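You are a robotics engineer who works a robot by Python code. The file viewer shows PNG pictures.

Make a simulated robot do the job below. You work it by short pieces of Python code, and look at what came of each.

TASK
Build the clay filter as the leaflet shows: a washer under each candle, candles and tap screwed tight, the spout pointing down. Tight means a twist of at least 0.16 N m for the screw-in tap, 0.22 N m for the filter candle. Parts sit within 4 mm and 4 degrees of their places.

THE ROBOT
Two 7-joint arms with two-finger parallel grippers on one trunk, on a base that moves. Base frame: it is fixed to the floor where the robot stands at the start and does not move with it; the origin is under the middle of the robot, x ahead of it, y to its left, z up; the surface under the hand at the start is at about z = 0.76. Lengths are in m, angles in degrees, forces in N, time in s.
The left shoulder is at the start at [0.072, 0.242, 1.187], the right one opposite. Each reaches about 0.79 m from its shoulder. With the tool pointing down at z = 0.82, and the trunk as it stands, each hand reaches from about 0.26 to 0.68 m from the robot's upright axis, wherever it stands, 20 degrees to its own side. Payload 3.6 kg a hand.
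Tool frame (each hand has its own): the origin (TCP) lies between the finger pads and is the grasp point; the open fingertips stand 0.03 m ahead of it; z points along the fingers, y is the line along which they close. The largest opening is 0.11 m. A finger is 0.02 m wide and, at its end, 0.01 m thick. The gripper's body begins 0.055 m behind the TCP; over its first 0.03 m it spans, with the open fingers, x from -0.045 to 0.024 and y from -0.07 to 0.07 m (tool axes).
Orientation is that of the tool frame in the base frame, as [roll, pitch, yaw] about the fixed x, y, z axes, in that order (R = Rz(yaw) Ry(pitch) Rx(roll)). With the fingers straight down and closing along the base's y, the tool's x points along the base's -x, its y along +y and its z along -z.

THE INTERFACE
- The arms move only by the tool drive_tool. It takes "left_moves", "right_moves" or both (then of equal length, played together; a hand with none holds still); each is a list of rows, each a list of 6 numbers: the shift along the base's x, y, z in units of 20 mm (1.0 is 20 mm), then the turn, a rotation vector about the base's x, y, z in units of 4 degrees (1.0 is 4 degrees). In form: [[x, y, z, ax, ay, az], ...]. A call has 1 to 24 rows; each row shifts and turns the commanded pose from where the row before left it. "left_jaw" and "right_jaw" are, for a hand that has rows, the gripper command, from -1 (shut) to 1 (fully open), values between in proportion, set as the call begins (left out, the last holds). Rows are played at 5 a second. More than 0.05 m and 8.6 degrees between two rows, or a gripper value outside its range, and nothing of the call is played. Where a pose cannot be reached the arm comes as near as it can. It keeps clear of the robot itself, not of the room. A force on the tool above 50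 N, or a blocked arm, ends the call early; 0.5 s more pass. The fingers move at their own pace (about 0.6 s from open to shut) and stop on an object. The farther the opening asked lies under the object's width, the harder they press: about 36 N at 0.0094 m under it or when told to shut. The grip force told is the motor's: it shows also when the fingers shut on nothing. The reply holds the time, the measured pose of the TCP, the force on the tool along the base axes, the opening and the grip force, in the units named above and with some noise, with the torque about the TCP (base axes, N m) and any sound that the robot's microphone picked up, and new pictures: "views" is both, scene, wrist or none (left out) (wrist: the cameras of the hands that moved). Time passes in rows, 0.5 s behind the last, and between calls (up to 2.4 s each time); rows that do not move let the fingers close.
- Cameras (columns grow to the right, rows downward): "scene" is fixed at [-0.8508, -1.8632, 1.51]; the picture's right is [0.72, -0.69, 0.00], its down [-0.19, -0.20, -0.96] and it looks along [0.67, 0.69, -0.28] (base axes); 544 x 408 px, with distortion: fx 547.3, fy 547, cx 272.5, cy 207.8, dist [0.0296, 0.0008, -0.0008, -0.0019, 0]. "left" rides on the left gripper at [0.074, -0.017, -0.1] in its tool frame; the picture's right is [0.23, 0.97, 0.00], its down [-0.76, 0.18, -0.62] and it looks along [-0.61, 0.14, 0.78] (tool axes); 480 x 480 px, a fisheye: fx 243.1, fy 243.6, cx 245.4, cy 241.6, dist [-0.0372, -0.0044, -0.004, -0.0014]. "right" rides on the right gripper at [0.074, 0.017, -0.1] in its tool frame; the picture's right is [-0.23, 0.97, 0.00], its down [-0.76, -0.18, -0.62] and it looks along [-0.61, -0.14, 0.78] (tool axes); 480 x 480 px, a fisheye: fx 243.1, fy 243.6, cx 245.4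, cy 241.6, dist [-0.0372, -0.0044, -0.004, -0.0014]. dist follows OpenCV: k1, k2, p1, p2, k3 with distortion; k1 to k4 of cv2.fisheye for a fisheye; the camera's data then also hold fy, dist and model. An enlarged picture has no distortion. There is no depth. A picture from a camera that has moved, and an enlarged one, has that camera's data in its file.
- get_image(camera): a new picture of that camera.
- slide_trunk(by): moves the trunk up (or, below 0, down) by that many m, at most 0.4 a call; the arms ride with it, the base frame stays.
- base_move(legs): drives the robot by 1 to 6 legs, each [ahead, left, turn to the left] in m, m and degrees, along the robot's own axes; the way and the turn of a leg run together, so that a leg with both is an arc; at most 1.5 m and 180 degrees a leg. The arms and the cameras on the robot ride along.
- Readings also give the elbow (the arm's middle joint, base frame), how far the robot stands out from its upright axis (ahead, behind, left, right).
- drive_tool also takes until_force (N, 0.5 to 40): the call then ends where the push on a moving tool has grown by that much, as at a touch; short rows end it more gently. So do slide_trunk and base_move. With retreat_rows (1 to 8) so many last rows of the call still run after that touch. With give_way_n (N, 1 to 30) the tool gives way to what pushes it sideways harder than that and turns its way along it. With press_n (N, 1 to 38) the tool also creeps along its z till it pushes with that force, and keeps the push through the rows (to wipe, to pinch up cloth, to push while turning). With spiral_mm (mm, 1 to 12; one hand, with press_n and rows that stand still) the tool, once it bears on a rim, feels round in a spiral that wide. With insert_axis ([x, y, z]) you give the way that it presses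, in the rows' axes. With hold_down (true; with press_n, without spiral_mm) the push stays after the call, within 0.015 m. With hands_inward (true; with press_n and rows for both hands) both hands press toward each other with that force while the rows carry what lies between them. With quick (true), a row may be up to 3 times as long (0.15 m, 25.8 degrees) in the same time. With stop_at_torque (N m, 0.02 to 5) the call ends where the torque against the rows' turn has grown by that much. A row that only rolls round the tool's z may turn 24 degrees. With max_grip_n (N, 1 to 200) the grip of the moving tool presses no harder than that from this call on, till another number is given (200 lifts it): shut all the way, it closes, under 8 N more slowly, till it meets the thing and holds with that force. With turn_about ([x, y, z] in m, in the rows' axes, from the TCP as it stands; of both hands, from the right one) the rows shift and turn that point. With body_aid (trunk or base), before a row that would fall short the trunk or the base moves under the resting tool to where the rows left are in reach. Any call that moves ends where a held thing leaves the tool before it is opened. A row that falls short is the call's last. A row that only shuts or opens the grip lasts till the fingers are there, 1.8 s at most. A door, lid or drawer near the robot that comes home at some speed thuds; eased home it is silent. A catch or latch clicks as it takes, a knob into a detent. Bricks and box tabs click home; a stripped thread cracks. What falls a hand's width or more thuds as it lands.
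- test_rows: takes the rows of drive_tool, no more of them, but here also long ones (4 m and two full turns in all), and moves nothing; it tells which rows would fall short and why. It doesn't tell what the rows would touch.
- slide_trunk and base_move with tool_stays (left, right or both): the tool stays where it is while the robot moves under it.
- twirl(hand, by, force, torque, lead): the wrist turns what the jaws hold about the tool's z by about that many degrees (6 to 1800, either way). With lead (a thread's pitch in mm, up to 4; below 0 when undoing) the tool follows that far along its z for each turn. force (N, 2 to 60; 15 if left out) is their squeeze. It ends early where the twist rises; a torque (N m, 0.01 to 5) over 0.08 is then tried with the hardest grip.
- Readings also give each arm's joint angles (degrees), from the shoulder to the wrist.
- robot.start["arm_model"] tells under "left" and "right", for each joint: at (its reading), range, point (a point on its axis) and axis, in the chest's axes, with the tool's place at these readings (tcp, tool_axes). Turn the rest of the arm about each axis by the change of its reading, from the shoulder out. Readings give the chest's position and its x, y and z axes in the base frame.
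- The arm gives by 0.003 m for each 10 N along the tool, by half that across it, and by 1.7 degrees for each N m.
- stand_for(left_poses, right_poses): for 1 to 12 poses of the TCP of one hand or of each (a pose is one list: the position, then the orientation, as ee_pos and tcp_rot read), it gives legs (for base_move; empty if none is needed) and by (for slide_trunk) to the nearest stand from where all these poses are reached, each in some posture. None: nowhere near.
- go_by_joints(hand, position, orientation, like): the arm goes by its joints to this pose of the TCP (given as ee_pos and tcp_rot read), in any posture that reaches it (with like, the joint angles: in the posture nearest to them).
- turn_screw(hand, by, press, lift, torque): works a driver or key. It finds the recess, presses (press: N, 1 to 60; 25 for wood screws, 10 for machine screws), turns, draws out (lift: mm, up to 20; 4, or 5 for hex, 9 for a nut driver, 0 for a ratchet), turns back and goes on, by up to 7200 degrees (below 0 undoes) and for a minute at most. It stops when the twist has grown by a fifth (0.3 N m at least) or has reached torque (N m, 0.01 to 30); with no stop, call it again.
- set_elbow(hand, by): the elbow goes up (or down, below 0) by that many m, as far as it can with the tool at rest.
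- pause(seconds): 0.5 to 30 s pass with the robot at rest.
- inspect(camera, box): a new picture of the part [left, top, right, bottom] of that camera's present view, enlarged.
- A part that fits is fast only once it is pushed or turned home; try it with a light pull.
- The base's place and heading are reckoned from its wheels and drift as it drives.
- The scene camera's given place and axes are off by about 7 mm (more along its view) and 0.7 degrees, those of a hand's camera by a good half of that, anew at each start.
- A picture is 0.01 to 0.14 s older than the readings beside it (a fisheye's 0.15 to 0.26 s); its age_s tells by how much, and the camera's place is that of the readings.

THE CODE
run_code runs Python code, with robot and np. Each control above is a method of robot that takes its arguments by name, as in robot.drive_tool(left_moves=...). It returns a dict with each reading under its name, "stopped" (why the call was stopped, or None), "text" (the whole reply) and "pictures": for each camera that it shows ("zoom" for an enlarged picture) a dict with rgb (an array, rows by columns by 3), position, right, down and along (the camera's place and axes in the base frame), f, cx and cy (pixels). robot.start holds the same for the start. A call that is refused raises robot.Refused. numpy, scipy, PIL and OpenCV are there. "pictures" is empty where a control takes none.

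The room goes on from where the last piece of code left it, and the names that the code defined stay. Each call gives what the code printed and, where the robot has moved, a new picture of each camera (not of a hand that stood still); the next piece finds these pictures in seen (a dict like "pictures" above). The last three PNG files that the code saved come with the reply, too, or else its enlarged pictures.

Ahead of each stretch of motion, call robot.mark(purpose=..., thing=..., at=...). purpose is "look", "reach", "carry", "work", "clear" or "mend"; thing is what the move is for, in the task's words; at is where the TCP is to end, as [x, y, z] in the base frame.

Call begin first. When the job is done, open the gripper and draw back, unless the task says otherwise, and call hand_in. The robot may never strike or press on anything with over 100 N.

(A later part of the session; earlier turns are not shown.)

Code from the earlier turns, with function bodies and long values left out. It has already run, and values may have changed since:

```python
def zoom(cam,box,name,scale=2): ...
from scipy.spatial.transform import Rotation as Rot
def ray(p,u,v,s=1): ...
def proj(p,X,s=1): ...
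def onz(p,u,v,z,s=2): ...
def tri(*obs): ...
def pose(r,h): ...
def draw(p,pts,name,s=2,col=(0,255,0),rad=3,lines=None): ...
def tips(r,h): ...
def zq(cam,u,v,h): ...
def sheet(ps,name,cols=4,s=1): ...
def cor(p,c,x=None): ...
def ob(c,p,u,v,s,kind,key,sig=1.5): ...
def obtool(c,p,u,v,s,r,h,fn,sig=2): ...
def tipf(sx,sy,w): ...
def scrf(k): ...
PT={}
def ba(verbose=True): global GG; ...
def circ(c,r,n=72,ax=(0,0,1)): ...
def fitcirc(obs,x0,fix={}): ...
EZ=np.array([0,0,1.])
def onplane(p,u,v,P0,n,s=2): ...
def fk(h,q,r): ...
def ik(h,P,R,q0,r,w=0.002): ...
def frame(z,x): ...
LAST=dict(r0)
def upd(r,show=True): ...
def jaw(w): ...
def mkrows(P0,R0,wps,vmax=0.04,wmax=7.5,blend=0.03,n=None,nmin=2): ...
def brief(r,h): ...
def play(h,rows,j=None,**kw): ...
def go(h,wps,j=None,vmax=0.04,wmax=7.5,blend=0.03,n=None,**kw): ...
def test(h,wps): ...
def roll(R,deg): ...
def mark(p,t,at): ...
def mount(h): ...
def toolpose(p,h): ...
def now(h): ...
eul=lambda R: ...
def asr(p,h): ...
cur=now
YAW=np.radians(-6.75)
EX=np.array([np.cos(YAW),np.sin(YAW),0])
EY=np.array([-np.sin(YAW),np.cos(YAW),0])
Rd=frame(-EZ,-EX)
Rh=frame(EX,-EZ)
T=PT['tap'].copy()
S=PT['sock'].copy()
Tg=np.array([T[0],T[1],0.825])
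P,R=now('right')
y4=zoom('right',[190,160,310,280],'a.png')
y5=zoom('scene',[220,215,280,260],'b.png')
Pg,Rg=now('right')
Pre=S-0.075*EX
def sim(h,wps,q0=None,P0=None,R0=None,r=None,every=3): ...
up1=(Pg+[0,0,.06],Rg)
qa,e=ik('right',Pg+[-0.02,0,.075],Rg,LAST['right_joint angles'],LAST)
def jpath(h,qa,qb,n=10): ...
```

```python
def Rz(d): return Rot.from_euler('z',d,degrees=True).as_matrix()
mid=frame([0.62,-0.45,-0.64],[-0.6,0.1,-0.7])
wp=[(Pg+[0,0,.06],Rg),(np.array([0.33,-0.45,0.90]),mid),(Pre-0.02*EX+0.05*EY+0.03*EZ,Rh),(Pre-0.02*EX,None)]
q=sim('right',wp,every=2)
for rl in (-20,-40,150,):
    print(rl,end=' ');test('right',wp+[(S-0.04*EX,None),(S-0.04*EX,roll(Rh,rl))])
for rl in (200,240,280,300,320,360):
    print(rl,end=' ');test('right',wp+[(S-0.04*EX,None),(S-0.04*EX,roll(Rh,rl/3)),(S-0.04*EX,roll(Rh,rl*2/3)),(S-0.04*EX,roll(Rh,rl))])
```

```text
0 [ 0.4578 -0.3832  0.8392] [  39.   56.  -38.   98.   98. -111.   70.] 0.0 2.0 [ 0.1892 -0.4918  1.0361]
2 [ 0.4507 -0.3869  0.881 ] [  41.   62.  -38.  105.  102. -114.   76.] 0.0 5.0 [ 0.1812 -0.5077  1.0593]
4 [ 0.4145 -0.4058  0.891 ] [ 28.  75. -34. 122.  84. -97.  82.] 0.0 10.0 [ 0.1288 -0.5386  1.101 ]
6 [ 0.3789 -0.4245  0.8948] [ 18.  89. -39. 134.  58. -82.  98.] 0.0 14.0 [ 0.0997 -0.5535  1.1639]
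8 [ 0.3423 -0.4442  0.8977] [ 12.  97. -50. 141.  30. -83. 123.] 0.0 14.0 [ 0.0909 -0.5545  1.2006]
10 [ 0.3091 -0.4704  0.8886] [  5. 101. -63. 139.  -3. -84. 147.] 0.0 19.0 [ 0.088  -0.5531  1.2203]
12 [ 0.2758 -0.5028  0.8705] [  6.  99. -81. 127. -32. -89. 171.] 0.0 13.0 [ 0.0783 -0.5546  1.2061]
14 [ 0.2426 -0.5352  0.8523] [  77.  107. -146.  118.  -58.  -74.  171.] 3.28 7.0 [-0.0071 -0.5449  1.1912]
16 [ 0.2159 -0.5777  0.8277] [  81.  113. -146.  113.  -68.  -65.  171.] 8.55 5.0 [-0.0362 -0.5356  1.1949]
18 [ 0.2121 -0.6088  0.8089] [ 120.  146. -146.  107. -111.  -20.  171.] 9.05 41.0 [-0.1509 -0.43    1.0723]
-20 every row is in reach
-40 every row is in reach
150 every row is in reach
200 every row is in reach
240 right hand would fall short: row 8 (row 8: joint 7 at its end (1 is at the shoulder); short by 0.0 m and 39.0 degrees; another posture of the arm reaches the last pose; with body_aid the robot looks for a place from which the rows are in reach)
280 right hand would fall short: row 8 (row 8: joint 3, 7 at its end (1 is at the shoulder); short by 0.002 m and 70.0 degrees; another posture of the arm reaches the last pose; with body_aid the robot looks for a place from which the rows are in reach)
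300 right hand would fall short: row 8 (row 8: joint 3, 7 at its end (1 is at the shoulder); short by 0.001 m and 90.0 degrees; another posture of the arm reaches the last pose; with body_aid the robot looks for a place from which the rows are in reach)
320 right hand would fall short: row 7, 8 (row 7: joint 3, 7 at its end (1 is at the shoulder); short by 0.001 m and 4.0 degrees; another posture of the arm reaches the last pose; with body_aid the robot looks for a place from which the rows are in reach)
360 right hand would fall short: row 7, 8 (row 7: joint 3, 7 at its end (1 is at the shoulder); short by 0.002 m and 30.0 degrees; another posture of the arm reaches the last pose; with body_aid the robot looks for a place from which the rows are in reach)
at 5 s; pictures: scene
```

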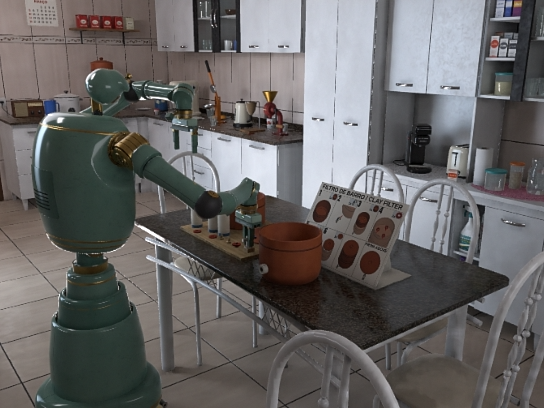

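```python
mid=roll(frame([0.62,-0.42,-0.66],[-0.6,0.1,-0.7]),-85)
Ru=roll(Rh,180)
wp=[(Pg+[0,0,.05],Rg),(np.array([0.335,-0.44,0.865]),mid),(Pre-0.025*EX+0.05*EY+0.02*EZ,roll(Rh,-165)),(Pre-0.025*EX,Ru)]
q=sim('right',wp,every=2)
test('right',wp)
def trace(h,rows,P=None,R=None):
    if P is None: P,R=cur(h)
    out=[]
    for row in rows:
        P=P+np.array(row[:3])*.02;R=Rot.from_rotvec(np.radians(np.array(row[3:])*4)).as_matrix()@R;out.append((P,R))
    return out
LC=np.array([0.4295,-0.6343,0.919])
HP=np.array([[0,0,.056],[.03,0,.006],[-.035,0,.006],[0,.025,.03],[0,-.025,.03],[.09,.02,-.1]]+[[x,y,-.055] for x in(-.045,.024) for y in(-.06,.06)])
rows=mkrows(Pg,Rg,wp,blend=0.025)
for P,R in trace('right',rows):
    X=P+HP@R.T; print(P,'pot clr',round(np.linalg.norm(X[:,:2]-LC[:2],axis=1).min()-.108,3),'zmin',X[:,2].min().round(3))
```

```text
0 [ 0.4578 -0.3832  0.8395] [  39.   56.  -38.   98.   98. -111.   70.] 0.0 2.0 [ 0.1892 -0.4919  1.0362]
2 [ 0.4533 -0.3853  0.8681] [  42.   59.  -39.  103.  100. -116.   72.] 0.0 3.0 [ 0.1881 -0.5004  1.0506]
4 [ 0.4295 -0.3963  0.8738] [  37.   64.  -39.  113.   93. -115.   66.] 0.0 5.0 [ 0.1661 -0.515   1.0629]
6 [ 0.4087 -0.4059  0.8719] [  32.   69.  -40.  121.   81. -111.   58.] 0.0 6.0 [ 0.1444 -0.5267  1.0755]
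8 [ 0.388  -0.4155  0.8699] [  26.   75.  -43.  128.   67. -104.   51.] 0.0 7.0 [ 0.1233 -0.5381  1.0959]
10 [ 0.3672 -0.4251  0.868 ] [ 20.  81. -47. 134.  50. -97.  46.] 0.0 9.0 [ 0.106  -0.5472  1.1225]
12 [ 0.3451 -0.4365  0.8655] [ 13.  88. -52. 137.  30. -89.  44.] 0.0 11.0 [ 0.0937 -0.5529  1.1525]
14 [ 0.3246 -0.4509  0.8616] [  8.  91. -58. 137.  11. -88.  44.] 0.0 8.0 [ 0.088  -0.5545  1.1675]
16 [ 0.3051 -0.4691  0.8562] [  2.  91. -63. 134.  -4. -93.  45.] 0.0 8.0 [ 0.084  -0.5546  1.1659]
18 [ 0.2845 -0.489   0.8501] [ -2.  91. -68. 128. -18. -98.  45.] 0.0 6.0 [ 0.0795 -0.5543  1.1608]
20 [ 0.264 -0.509  0.844] [  -6.   89.  -72.  119.  -29. -104.   46.] 0.0 5.0 [ 0.074  -0.5536  1.1518]
22 [ 0.2434 -0.529   0.8379] [  -8.   87.  -74.  109.  -37. -110.   47.] 0.0 5.0 [ 0.0675 -0.552   1.1397]
24 [ 0.2211 -0.5534  0.8302] [ -11.   84.  -76.   95.  -43. -116.   49.] 0.0 7.0 [ 0.0592 -0.5489  1.1234]
26 [ 0.21   -0.584   0.8187] [ -11.   80.  -77.   83.  -46. -119.   46.] 0.0 5.0 [ 0.0526 -0.5445  1.1059]
28 [ 0.2072 -0.6082  0.8089] [ -10.   78.  -77.   75.  -46. -117.   43.] 0.0 3.0 [ 0.0494 -0.5406  1.0931]
every row is in reach
[ 0.4578 -0.3832  0.8395] pot clr 0.086 zmin 0.783
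[ 0.4575 -0.3833  0.8585] pot clr 0.086 zmin 0.803
[ 0.4528 -0.3855  0.8697] pot clr 0.085 zmin 0.814
[ 0.4421 -0.3905  0.8744] pot clr 0.082 zmin 0.819
[ 0.4295 -0.3963  0.8738] pot clr 0.079 zmin 0.819
[ 0.4191 -0.4011  0.8728] pot clr 0.078 zmin 0.819
[ 0.4087 -0.4059  0.8719] pot clr 0.078 zmin 0.819
[ 0.3983 -0.4107  0.8709] pot clr 0.079 zmin 0.82
[ 0.388  -0.4155  0.8699] pot clr 0.08 zmin 0.821
[ 0.3776 -0.4203  0.869 ] pot clr 0.08 zmin 0.822
[ 0.3672 -0.4251  0.868 ] pot clr 0.078 zmin 0.823
[ 0.3567 -0.43    0.867 ] pot clr 0.077 zmin 0.825
[ 0.3454 -0.4359  0.8657] pot clr 0.074 zmin 0.826
[ 0.3348 -0.4427  0.864 ] pot clr 0.07 zmin 0.826
[ 0.3249 -0.4503  0.8618] pot clr 0.065 zmin 0.825
[ 0.3154 -0.4591  0.8592] pot clr 0.059 zmin 0.823
[ 0.3051 -0.4691  0.8562] pot clr 0.054 zmin 0.818
[ 0.2948 -0.479   0.8531] pot clr 0.05 zmin 0.808
[ 0.2845 -0.489   0.8501] pot clr 0.048 zmin 0.8
[ 0.2743 -0.499   0.847 ] pot clr 0.047 zmin 0.792
[ 0.264 -0.509  0.844] pot clr 0.047 zmin 0.785
[ 0.2537 -0.519   0.8409] pot clr 0.049 zmin 0.78
[ 0.2434 -0.529   0.8379] pot clr 0.052 zmin 0.775
[ 0.2331 -0.539   0.8349] pot clr 0.056 zmin 0.772
[ 0.2217 -0.5517  0.8308] pot clr 0.061 zmin 0.77
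[ 0.2138 -0.5666  0.8255] pot clr 0.063 zmin 0.767
[ 0.21   -0.584   0.8187] pot clr 0.062 zmin 0.766
[ 0.2081 -0.6001  0.8122] pot clr 0.06 zmin 0.765
[ 0.2072 -0.6082  0.8089] pot clr 0.06 zmin 0.764
at 5 s; pictures: scene
```

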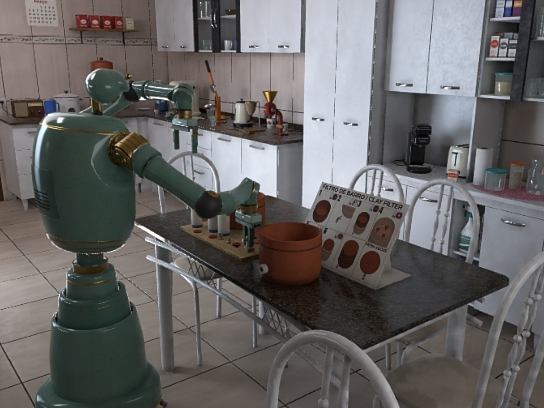

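```python
CMD={'right':(np.array([0.4577,-0.3837,0.8258]),Rd),'left':now('left')}
def cur(h): return CMD[h]
def play(h,rows,j=None,**kw):
    k=int(np.ceil(len(rows)/24)); m=int(np.ceil(len(rows)/k))
    for i in range(0,len(rows),m):
        a={h+'_moves':rows[i:i+m]}
        if j is not None and i==0: a[h+'_jaw']=j
        r=upd(robot.drive_tool(**a,**kw),False)
        CMD[h]=trace(h,rows[i:i+m])[-1]
        if r['stopped']: break
    brief(r,h)
    P,R=now(h); e=P-CMD[h][0]
    print('   now',P,'err',e,np.degrees(Rot.from_matrix(R@CMD[h][1].T).as_rotvec()).round(2))
    if r['stopped'] or np.linalg.norm(e)>0.008 or any(k in kw for k in('press_n','give_way_n')): CMD[h]=(P,R); print('   (command reset)')
    return r
mark('carry','screw-in tap',S-0.055*EX)
r=play('right',[[0,0,.3,0,0,0],[0,0,.6,0,0,0],[0,0,.9,0,0,0]])
if not r['stopped'] and abs(r['right_wrist_force'][2])<4:
    wp=[(Pg+[-.005,-.002,.055],Rg)]+wp[1:]
    r=go('right',wp,blend=0.025)
y6=zoom('right',[190,100,310,220],'a.png')
y7=zoom('scene',[215,248,280,297],'b.png')
```

```text
t 5.9 stop None P [0.456, -0.3837, 0.8614] [179.8, -0.2, 172.9] F [0.7, 0.0, -0.4] T [-0.02, -0.01, -0.01] w 0.0195 35.9 q [40.6, 57.8, -37.4, 100.2, 101.8, -115.0, 73.1] el [0.1871, -0.4957, 1.0448] {"right joints allow a turn about the tool's z of": [100.0, -250.0]}
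   now [ 0.4558 -0.3834  0.8607] err [-0.0019  0.0003 -0.0011] [ 0.27  0.03 -0.2 ]
t 12.4 stop None P [0.2055, -0.6101, 0.809] [-107.5, -89.7, -79.3] F [0.2, 0.0, -0.2] T [0.01, -0.04, -0.03] w 0.0195 36.0 q [-13.4, 77.4, -72.7, 74.3, -47.8, -116.1, 43.2] el [0.0445, -0.54, 1.0936] {"right joints allow a turn about the tool's z of": [130.0, -220.0]}
   now [ 0.2056 -0.6104  0.8086] err [-0.0016 -0.0022 -0.0003] [ 0.29  0.12 -0.13]
at 12 s; pictures: scene, right, a.png, b.png
```

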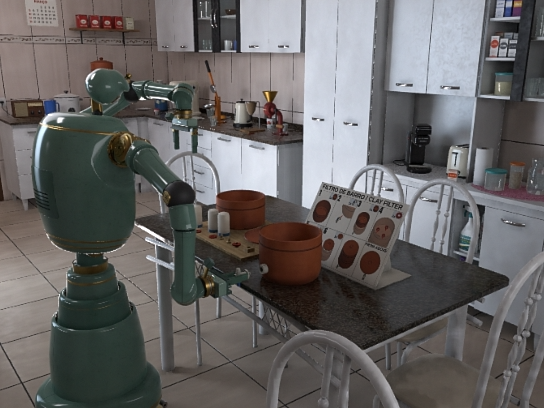

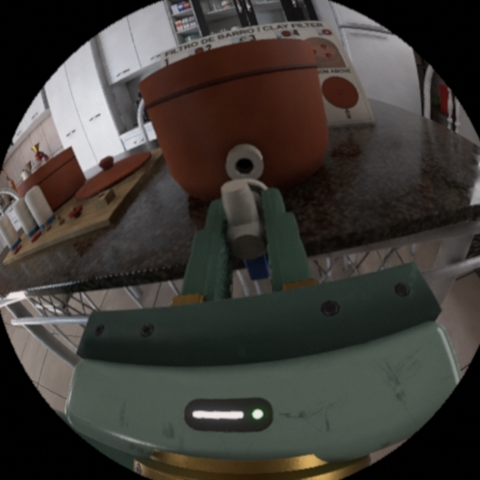

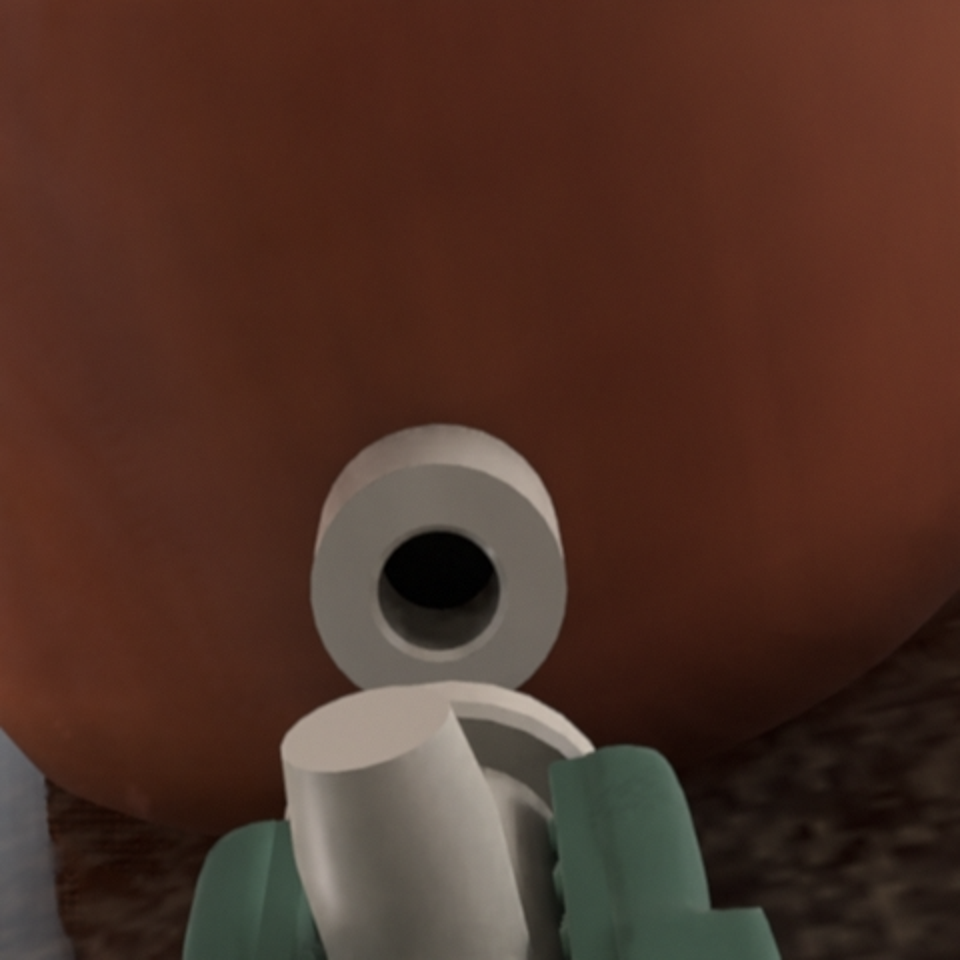

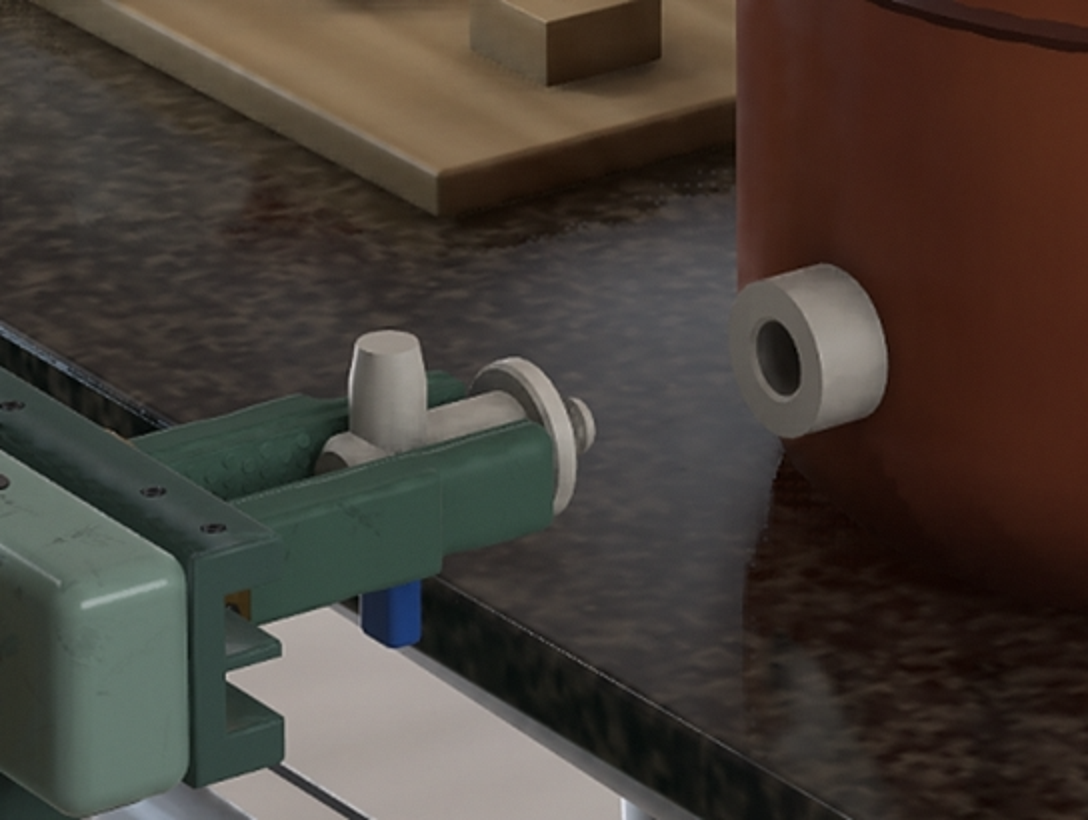

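```python
ob('right',y6,439,592.5,2,'w','sock',2); ob('scene',y7,776,357.5,2,'w','sock',2)
for k,(u,v) in {3:(213,528),2:(152,492),1:(11,405)}.items(): obtool('scene',y7,u,v,2,asr(y6,'right'),'right',scrf(k),2)
for k,(u,v) in enumerate([(548,198),(491,172),(355,113),(301,89.5)]): obtool('scene',y5,u,v,2,asr(y4,'right'),'right',scrf(k),2)
ba()
S=PT['sock'].copy()
P,R=now('right');print('socket in tool',R.T@(S-P))
c7=cor(y7,'scene')
draw(c7,None,'a.png',lines=[circ(P+R[:,2]*d,rr,ax=R[:,2]) for d,rr in[(0.0405,.016),(0.036,.016),(0.054,.0055)]])
y8=zoom('right',[200,165,300,285],'b.png')
draw(cor(y8,'right'),None,'b.png',lines=[circ(P+R[:,2]*d,rr,ax=R[:,2]) for d,rr in[(0.0405,.016),(0.036,.016),(-0.0055,.0085)]]+[circ(P+R@np.array([.0278,0,.0065]),.0062,ax=R[:,0])])
print(R.T@(onplane(cor(y4,'right'),462,701,Pg-0.0055*Rg[:,2],Rg[:,2])-Pg)*0,Rg.T@(onplane(cor(y4,'right'),462,701,Pg-0.0055*Rg[:,2],Rg[:,2])-Pg))
```

```text
scene [ 0.0047  0.0027 -0.0022  0.0022  0.0023 -0.0042] [0.0024 0.0016 0.0018 0.0008 0.0012 0.0007]
right [-0.0013 -0.0029  0.0032 -0.0038  0.0038  0.0043] [0.0003 0.0003 0.0009 0.0011 0.0012 0.0014]
left [0.0021 0.0003 0.0036 0.0023 0.0054 0.0065] [0.0002 0.0003 0.0009 0.0013 0.001  0.0011]
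[-0.2191 -0.2961 -0.1179  0.4395  0.0097  0.0003  0.0299  0.0228  0.0459  0.0251 -0.0629]
bc1 [ 0.3891 -0.4203  0.7698] [0.0007 0.0004 0.0007]
bc2 [0.4457 0.053  0.7697] [0.0011 0.001  0.001 ]
leaf [ 0.5809 -0.4982  0.7609] [0.0021 0.0022 0.0032]
peg1 [ 0.4562 -0.3136  0.7899] [0.0007 0.0005 0.0008]
peg2 [ 0.4626 -0.2589  0.7899] [0.0008 0.0005 0.0008]
peg3 [ 0.469  -0.2051  0.7905] [0.0008 0.0007 0.0009]
sock [ 0.3048 -0.6212  0.8095] [0.001  0.0007 0.0007]
spout [ 0.4304 -0.3809  0.8196] [0.0007 0.0004 0.0008]
tap [ 0.4579 -0.3844  0.8314] [0.0007 0.0004 0.0008]
wA [ 0.459  -0.1604  0.7761] [0.0008 0.0007 0.0009]
wB [ 0.4536 -0.0608  0.776 ] [0.001  0.0009 0.0009]
rms 0.8628202338768246 [(np.int64(19), 'scene', (0, 2), np.float64(3.1)), (np.int64(20), 'scene', (1, 5), np.float64(4.7))]
socket in tool [ 0.0011 -0.0012  0.0998]
[ 0. -0.  0.] [-0.0003  0.0003 -0.0055]
at 12 s; pictures: a.png, b.png
```

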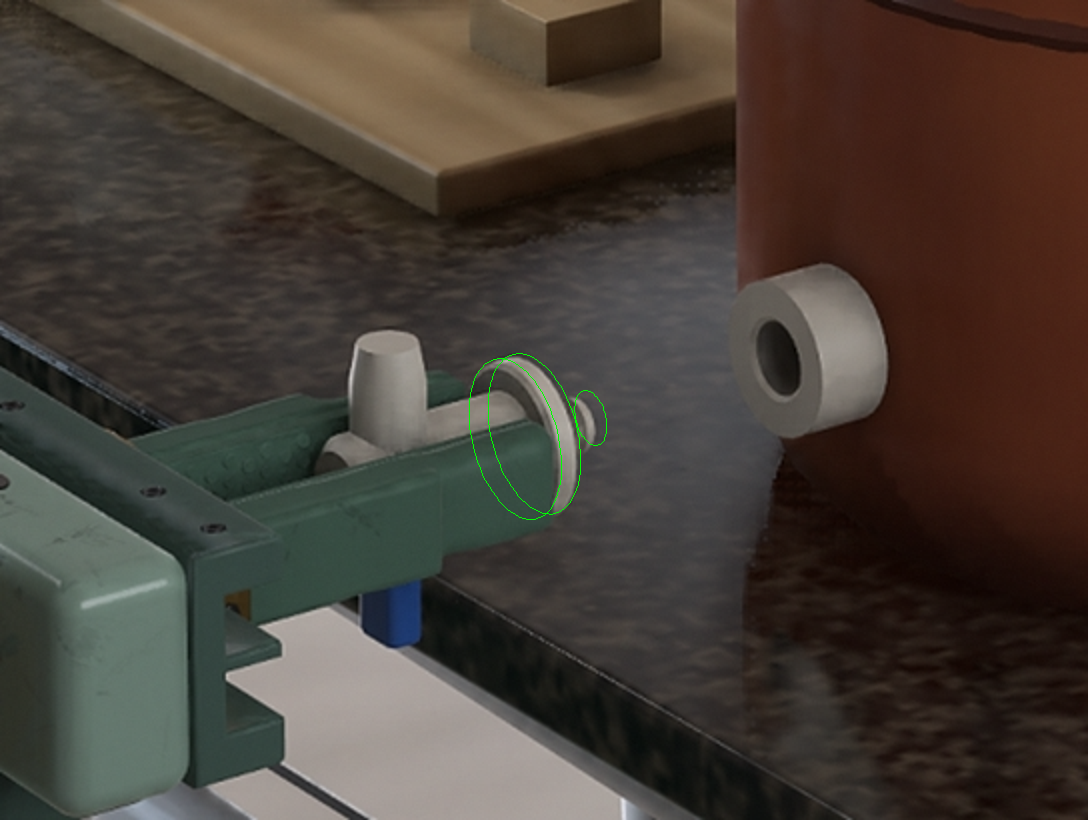

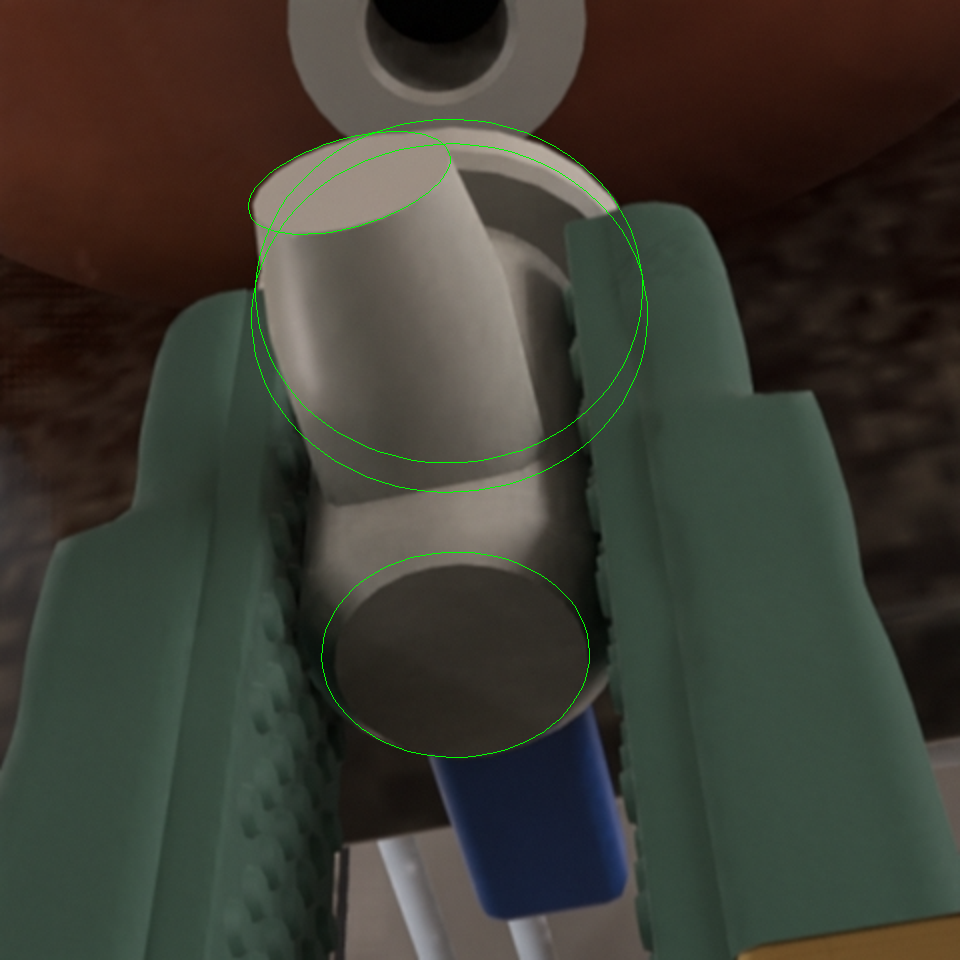

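```python
CMD['right']=now('right')
P,R=cur('right');Pe=S-0.055*EX
r=go('right',[((P+Pe)/2,roll(Rh,90)),(Pe,Rh)],wmax=8.3,n=24)
P,R=now('right');print('socket in tool',R.T@(S-P),'off',(P-S)@EY,(P-S)[2],R[:,2]-EX)
y9=zoom('scene',[235,252,280,286],'a.png')
```

```text
t 17.4 stop None P [0.2503, -0.6127, 0.8086] [-152.3, 89.7, -159.1] F [1.0, 0.0, -0.1] T [0.02, -0.02, 0.02] w 0.0195 36.2 q [0.9, 78.5, -82.6, 74.5, -49.7, -109.0, -141.0] el [0.0633, -0.5417, 1.0966] {"right joints allow a turn about the tool's z of": [310.0, -30.0]}
   now [ 0.2512 -0.6142  0.8094] err [ 0.001   0.0006 -0.0001] [-0.16  0.22 -0.05]
socket in tool [-0.0003 -0.0007  0.0541] off 0.0007444445269125186 -7.457146616962618e-05 [-0.0001 -0.0009 -0.0035]
at 17 s; pictures: scene, right, a.png
```

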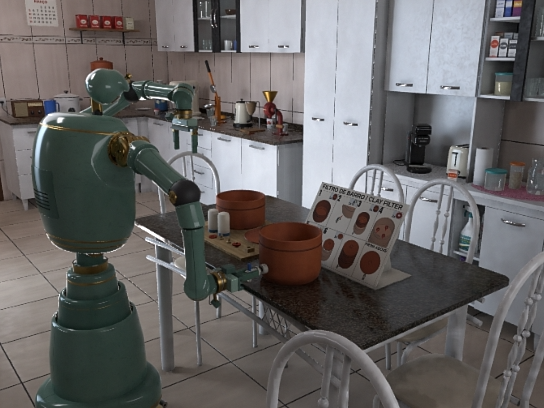

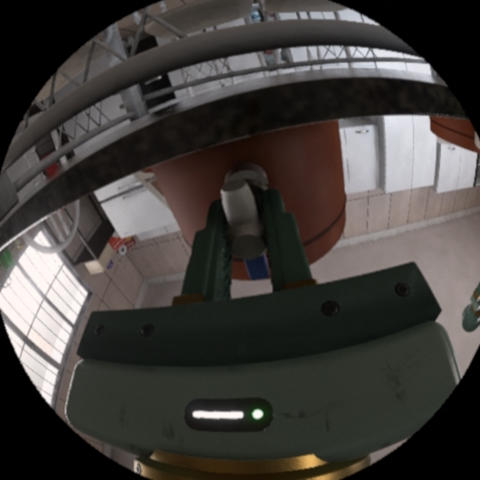

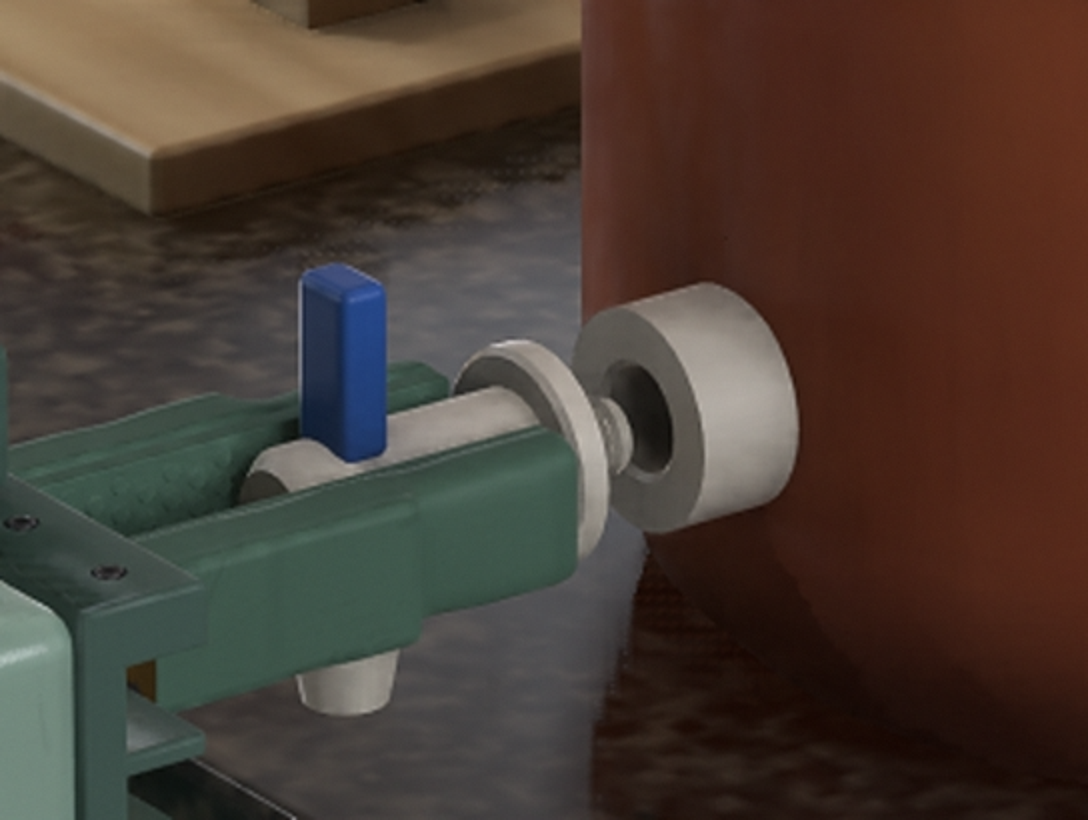

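```python
CMD['right']=now('right')
mark('work','screw-in tap',S-0.040*EX)
r=go('right',[(S-0.039*EX+0.0005*EZ,Rh)],n=12,until_force=3);print(r['text'])
def rep():
    P,R=now('right');d=P-S;print('axial %.4f lat %.4f up %.4f roll %.1f'%(d@EX,d@EY,d[2],np.degrees(np.arctan2(R[:,0]@Rh[:,1],R[:,0]@Rh[:,0]))),'tilt',np.degrees([R[:,2]@EY,R[2,2]]).round(2),'F',np.array([EX,EY,EZ])@LAST['right_wrist_force'],'T',np.array([EX,EY,EZ])@LAST['right_torque'])
rep()
y9=zoom('scene',[235,252,280,286],'a.png')
```

```text
t 20.1 stop stopped in row 11 (right hand): the force on the tool changed by as much as was asked; the commanded pose now lies on the row's line, as far along as the tool got P [0.2626, -0.6154, 0.8097] [153.9, 89.8, 147.2] F [-0.4, 0.9, -2.2] T [0.0, -0.06, -0.03] w 0.0195 36.0 q [2.4, 78.6, -82.4, 74.5, -50.9, -106.7, -142.0] el [0.0669, -0.5404, 1.0955] {"right joints allow a turn about the tool's z of": [310.0, -30.0], 'stopped in row 11 (right hand)': "the force on the tool changed by as much as was asked; the commanded pose now lies on the row's line, as far along as the tool got"}
   now [ 0.2616 -0.6139  0.81  ] err [-0.0045  0.0028  0.    ] [ 0.06  0.15 -0.03]
   (command reset)
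t: 20.1
left_ee_pos: [0.4073, -0.0644, 1.1543]
left_tcp_rot: [179.9, 0.0, -180.0]
left_wrist_force: [-0.2, 0.3, -0.9]
left_torque: [0.03, -0.01, 0.01]
left_grip_width: 0.1097
left_gripper_force: 0.1
left_joint angles: [129.6, 1.0, -96.9, 85.7, -91.4, 105.1, -131.3]
left_elbow: [0.3403, 0.2187, 1.3475]
right_ee_pos: [0.2626, -0.6154, 0.8097]
right_tcp_rot: [153.9, 89.8, 147.2]
right_wrist_force: [-0.4, 0.9, -2.2]
right_torque: [0.0, -0.06, -0.03]
right_grip_width: 0.0195
right_gripper_force: 36.0
right_joint angles: [2.4, 78.6, -82.4, 74.5, -50.9, -106.7, -142.0]
right_elbow: [0.0669, -0.5404, 1.0955]
right joints allow a turn about the tool's z of: [310.0, -30.0]
trunk travel left (down, up): [-0.302, 0.461]
robot x, y, heading: [-0.0036, 0.0003, 0.1]
stands out: [0.466, 0.27, 0.297, 0.664]
chest position: [0.0535, -0.0007, 1.1881]
chest axes: [[0.9893, 0.0001, -0.146], [0.0, 1.0, 0.0004], [0.146, -0.0004, 0.9893]]
stopped in row 11 (right hand): the force on the tool changed by as much as was asked; the commanded pose now lies on the row's line, as far along as the tool got
axial -0.0438 lat 0.0022 up 0.0005 roll 0.0 tilt [-0.03 -0.15] F [-0.503   0.8467 -2.2   ] T [ 0.0071 -0.0596 -0.03  ]
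at 20 s; pictures: scene, right, a.png
```

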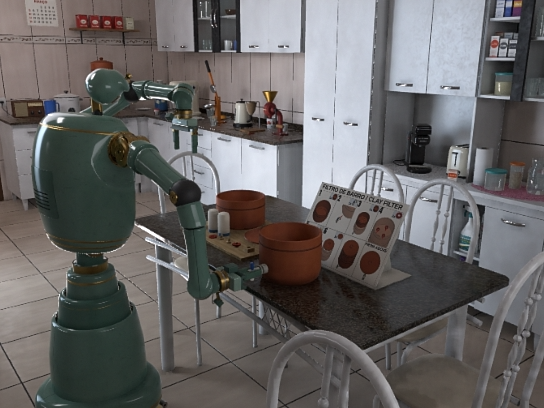

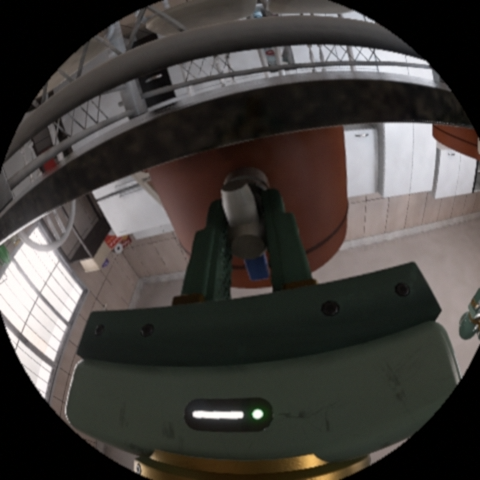

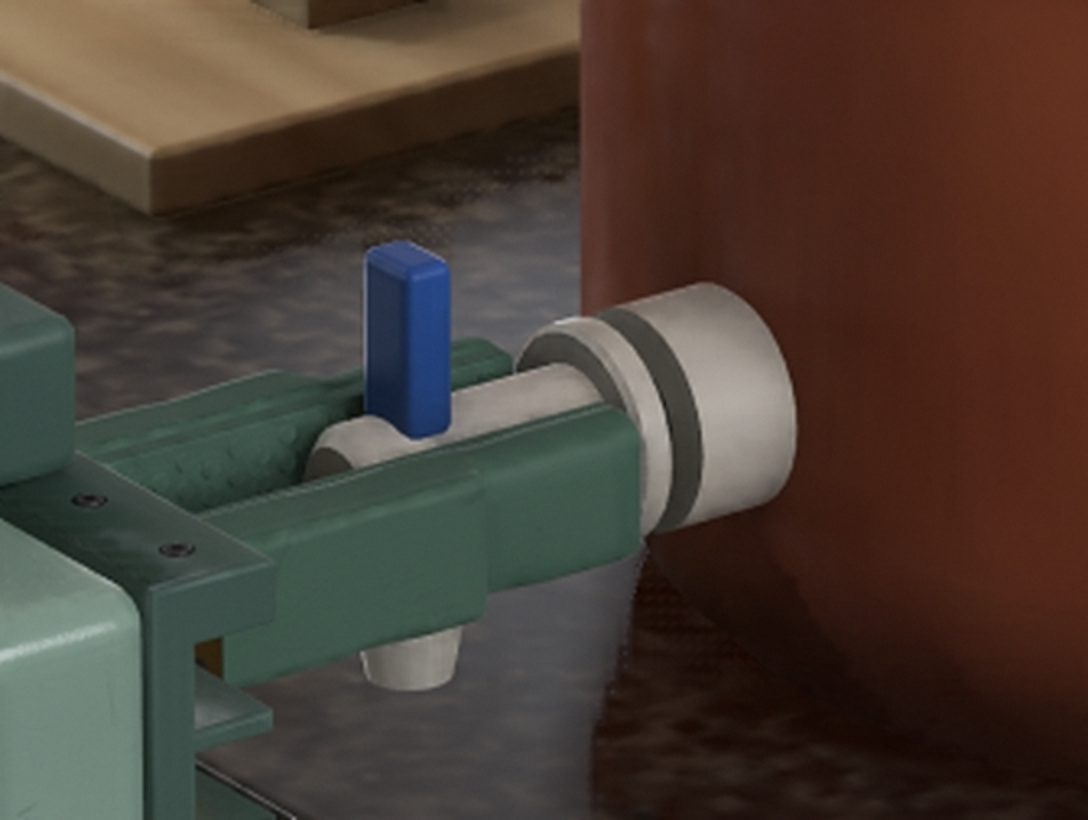

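```python
def rowv(d=(0,0,0),w=(0,0,0)): return [float(a) for a in np.concatenate([np.array(d)/0.02,np.array(w)/4])]
CMD['right']=(S-0.0435*EX+0.0017*EY+0.0009*EZ,Rh)
rows=[rowv(-0.0011*EY-0.0007*EZ,EX*6)]+[rowv(w=EX*12)]*12+[rowv()]*2
r=play('right',rows,press_n=2,stop_at_torque=0.1);rep()
y9=zoom('scene',[235,252,280,286],'a.png')
```

```text
t 23.4 stop None P [0.2628, -0.6149, 0.8089] [90.0, -60.0, 83.4] F [-0.1, 2.8, 2.7] T [-0.01, -0.06, 0.0] w 0.0195 35.8 q [-8.8, 77.7, -67.9, 73.8, -56.1, -103.1, 6.5] el [0.0542, -0.5415, 1.0909] {'left_mean force': [-0.2, 0.35, -0.04], 'right_mean force': [-1.76, 2.82, 3.61], "right joints allow a turn about the tool's z of": [170.0, -180.0]}
   now [ 0.2628 -0.6152  0.8101] err [0.0011 0.0004 0.0004] [-0.04  0.01  0.12]
   (command reset)
axial -0.0425 lat 0.0011 up 0.0006 roll 150.0 tilt [ 0.12 -0.  ] F [-0.4284  2.7688  2.7   ] T [-0.0029 -0.0608  0.    ]
at 23 s; pictures: scene, right, a.png
```

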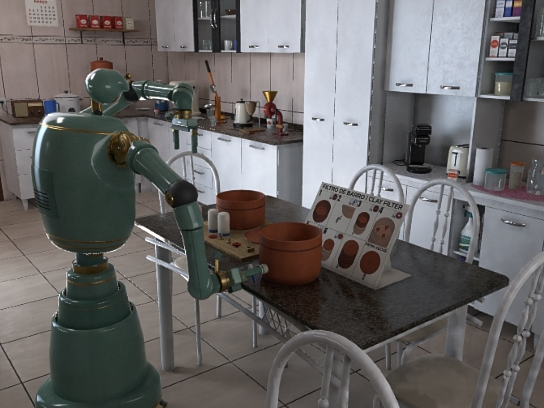

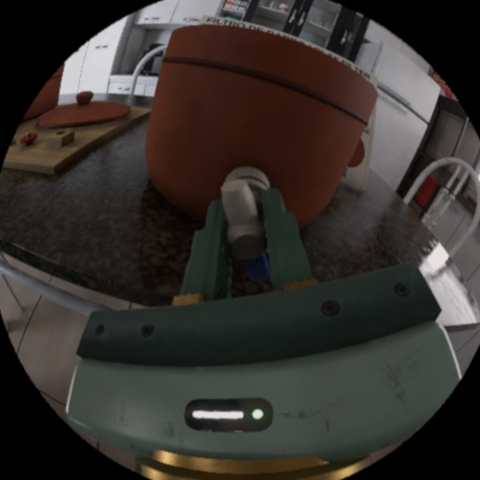

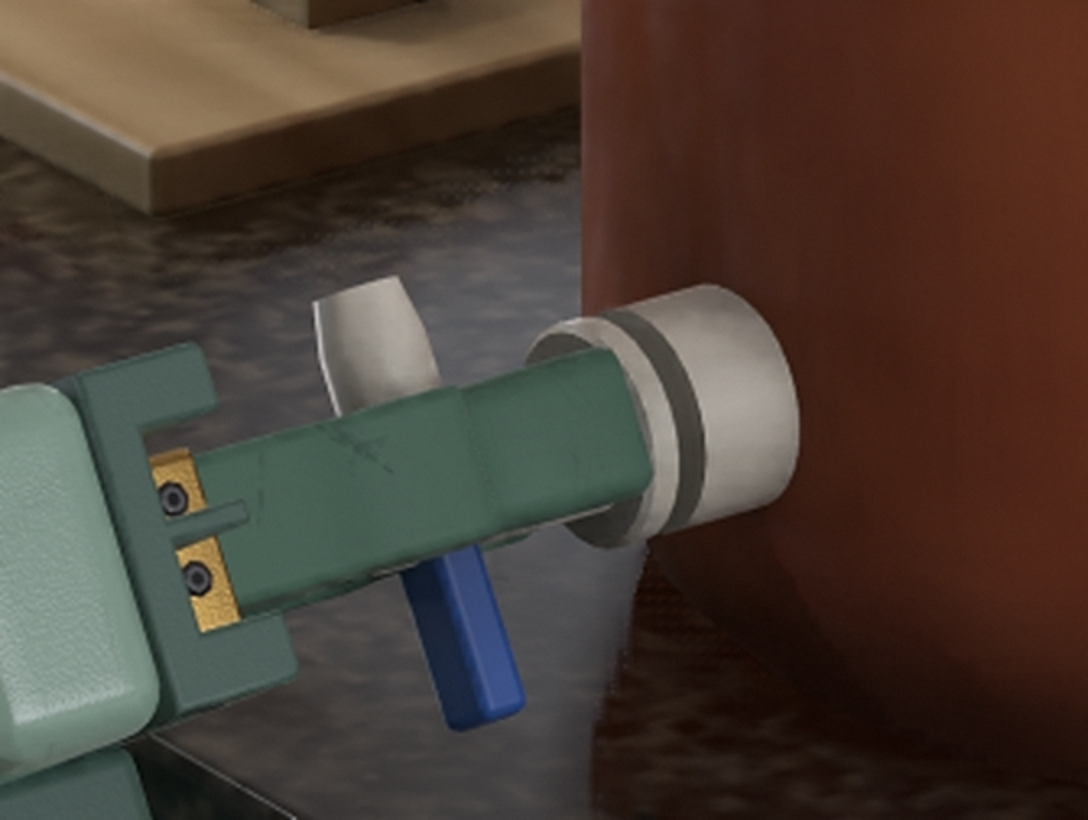

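```python
rows=[rowv(0.0004*EY+0.0003*EZ,EX*6)]+[rowv(w=EX*15.4)]*10+[rowv()]*2
r=play('right',rows,press_n=2,stop_at_torque=0.1);rep()
y9=zoom('scene',[235,252,280,286],'a.png')
```

```text
t 26.3 stop None P [0.2646, -0.617, 0.8103] [-90.0, 40.2, -96.4] F [-2.8, 0.1, 3.0] T [0.01, -0.06, 0.04] w 0.0195 35.5 q [-19.7, 76.2, -52.9, 73.8, -62.2, -98.6, 164.7] el [0.0419, -0.5375, 1.0923] {'left_mean force': [-0.13, 0.04, -0.28], 'right_mean force': [-2.09, 0.77, 1.81], "right joints allow a turn about the tool's z of": [10.0, -340.0]}
   now [ 0.2635 -0.6153  0.81  ] err [ 0.0007 -0.0005 -0.0004] [ 0.3  -0.04  0.33]
   (command reset)
axial -0.0417 lat 0.0010 up 0.0005 roll -49.7 tilt [0.22 0.05] F [-2.7923 -0.2298  3.    ] T [ 0.017  -0.0584  0.04  ]
at 26 s; pictures: scene, right, a.png
```

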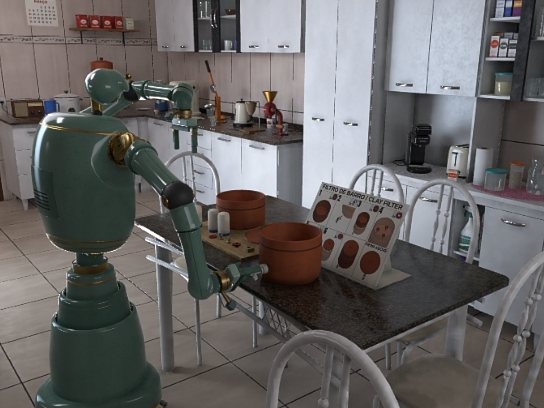

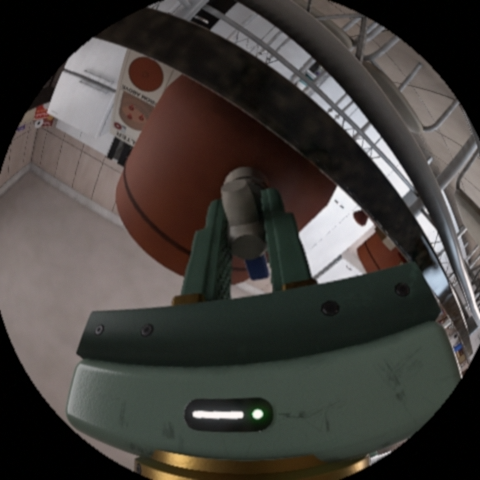

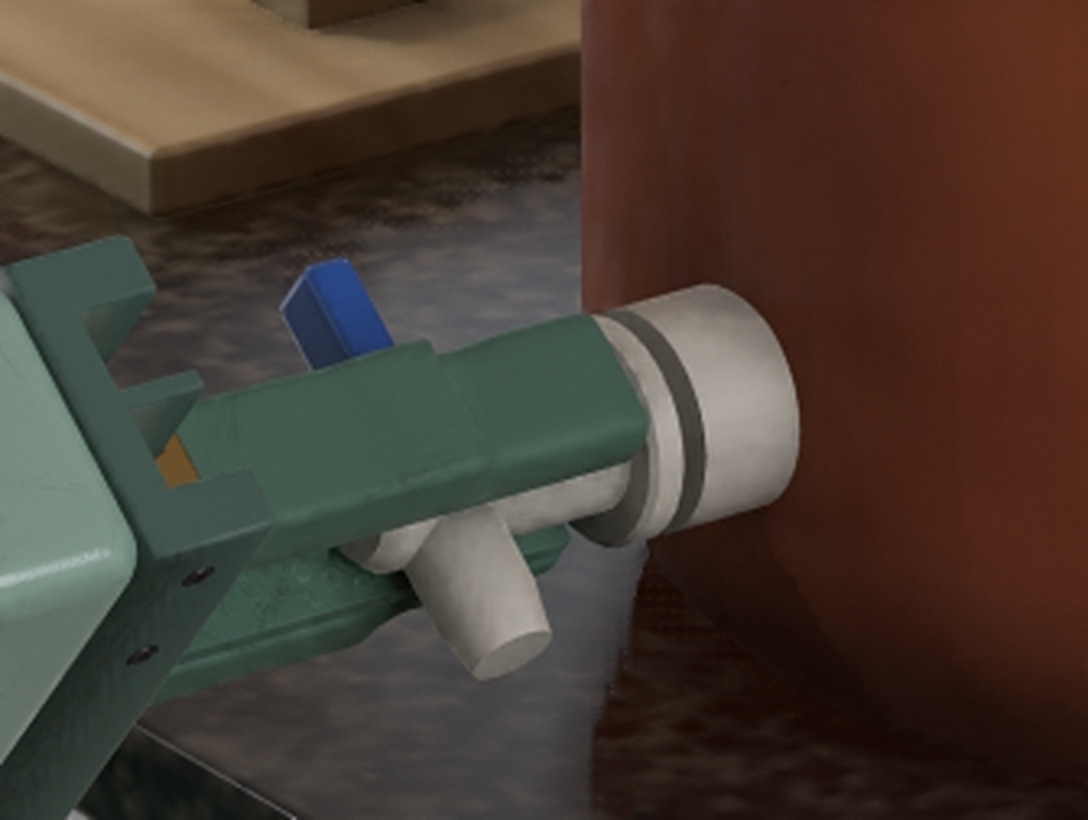

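```python
AX=S+0.001*EY+0.0005*EZ
CMD['right']=(AX-0.0412*EX,roll(Rh,310))
def regrip(back):
    n=int(np.ceil(back/23))
    rows=[rowv(),rowv(-0.012*EX),rowv(-0.018*EX),rowv(-0.011*EX)]+[rowv(w=-EX*back/n)]*n+[rowv(),rowv(0.012*EX),rowv(0.018*EX),rowv(0.0105*EX)]
    return play('right',rows,j=jaw(0.04))
r=regrip(188);rep()
y9=zoom('scene',[235,252,280,286],'a.png')
y8=zoom('right',[180,150,320,290],'b.png')
```

```text
t 30.3 stop None P [0.2631, -0.6153, 0.8088] [90.0, -32.1, 83.1] F [-0.3, -1.0, 0.5] T [0.01, 0.01, -0.02] w 0.0397 0.0 q [-10.0, 77.6, -66.0, 74.1, -56.6, -102.3, -22.1] el [0.0552, -0.541, 1.0929] {"right joints allow a turn about the tool's z of": [190.0, -150.0]}
   now [ 0.2647 -0.6153  0.8078] err [ 0.0012  0.0001 -0.0022] [ 0.05  0.08 -0.2 ]
axial -0.0405 lat 0.0012 up -0.0017 roll 122.0 tilt [-0.2  -0.09] F [-0.1804 -1.0283  0.5   ] T [ 0.0088  0.0111 -0.02  ]
at 30 s; pictures: scene, right, a.png, b.png
```

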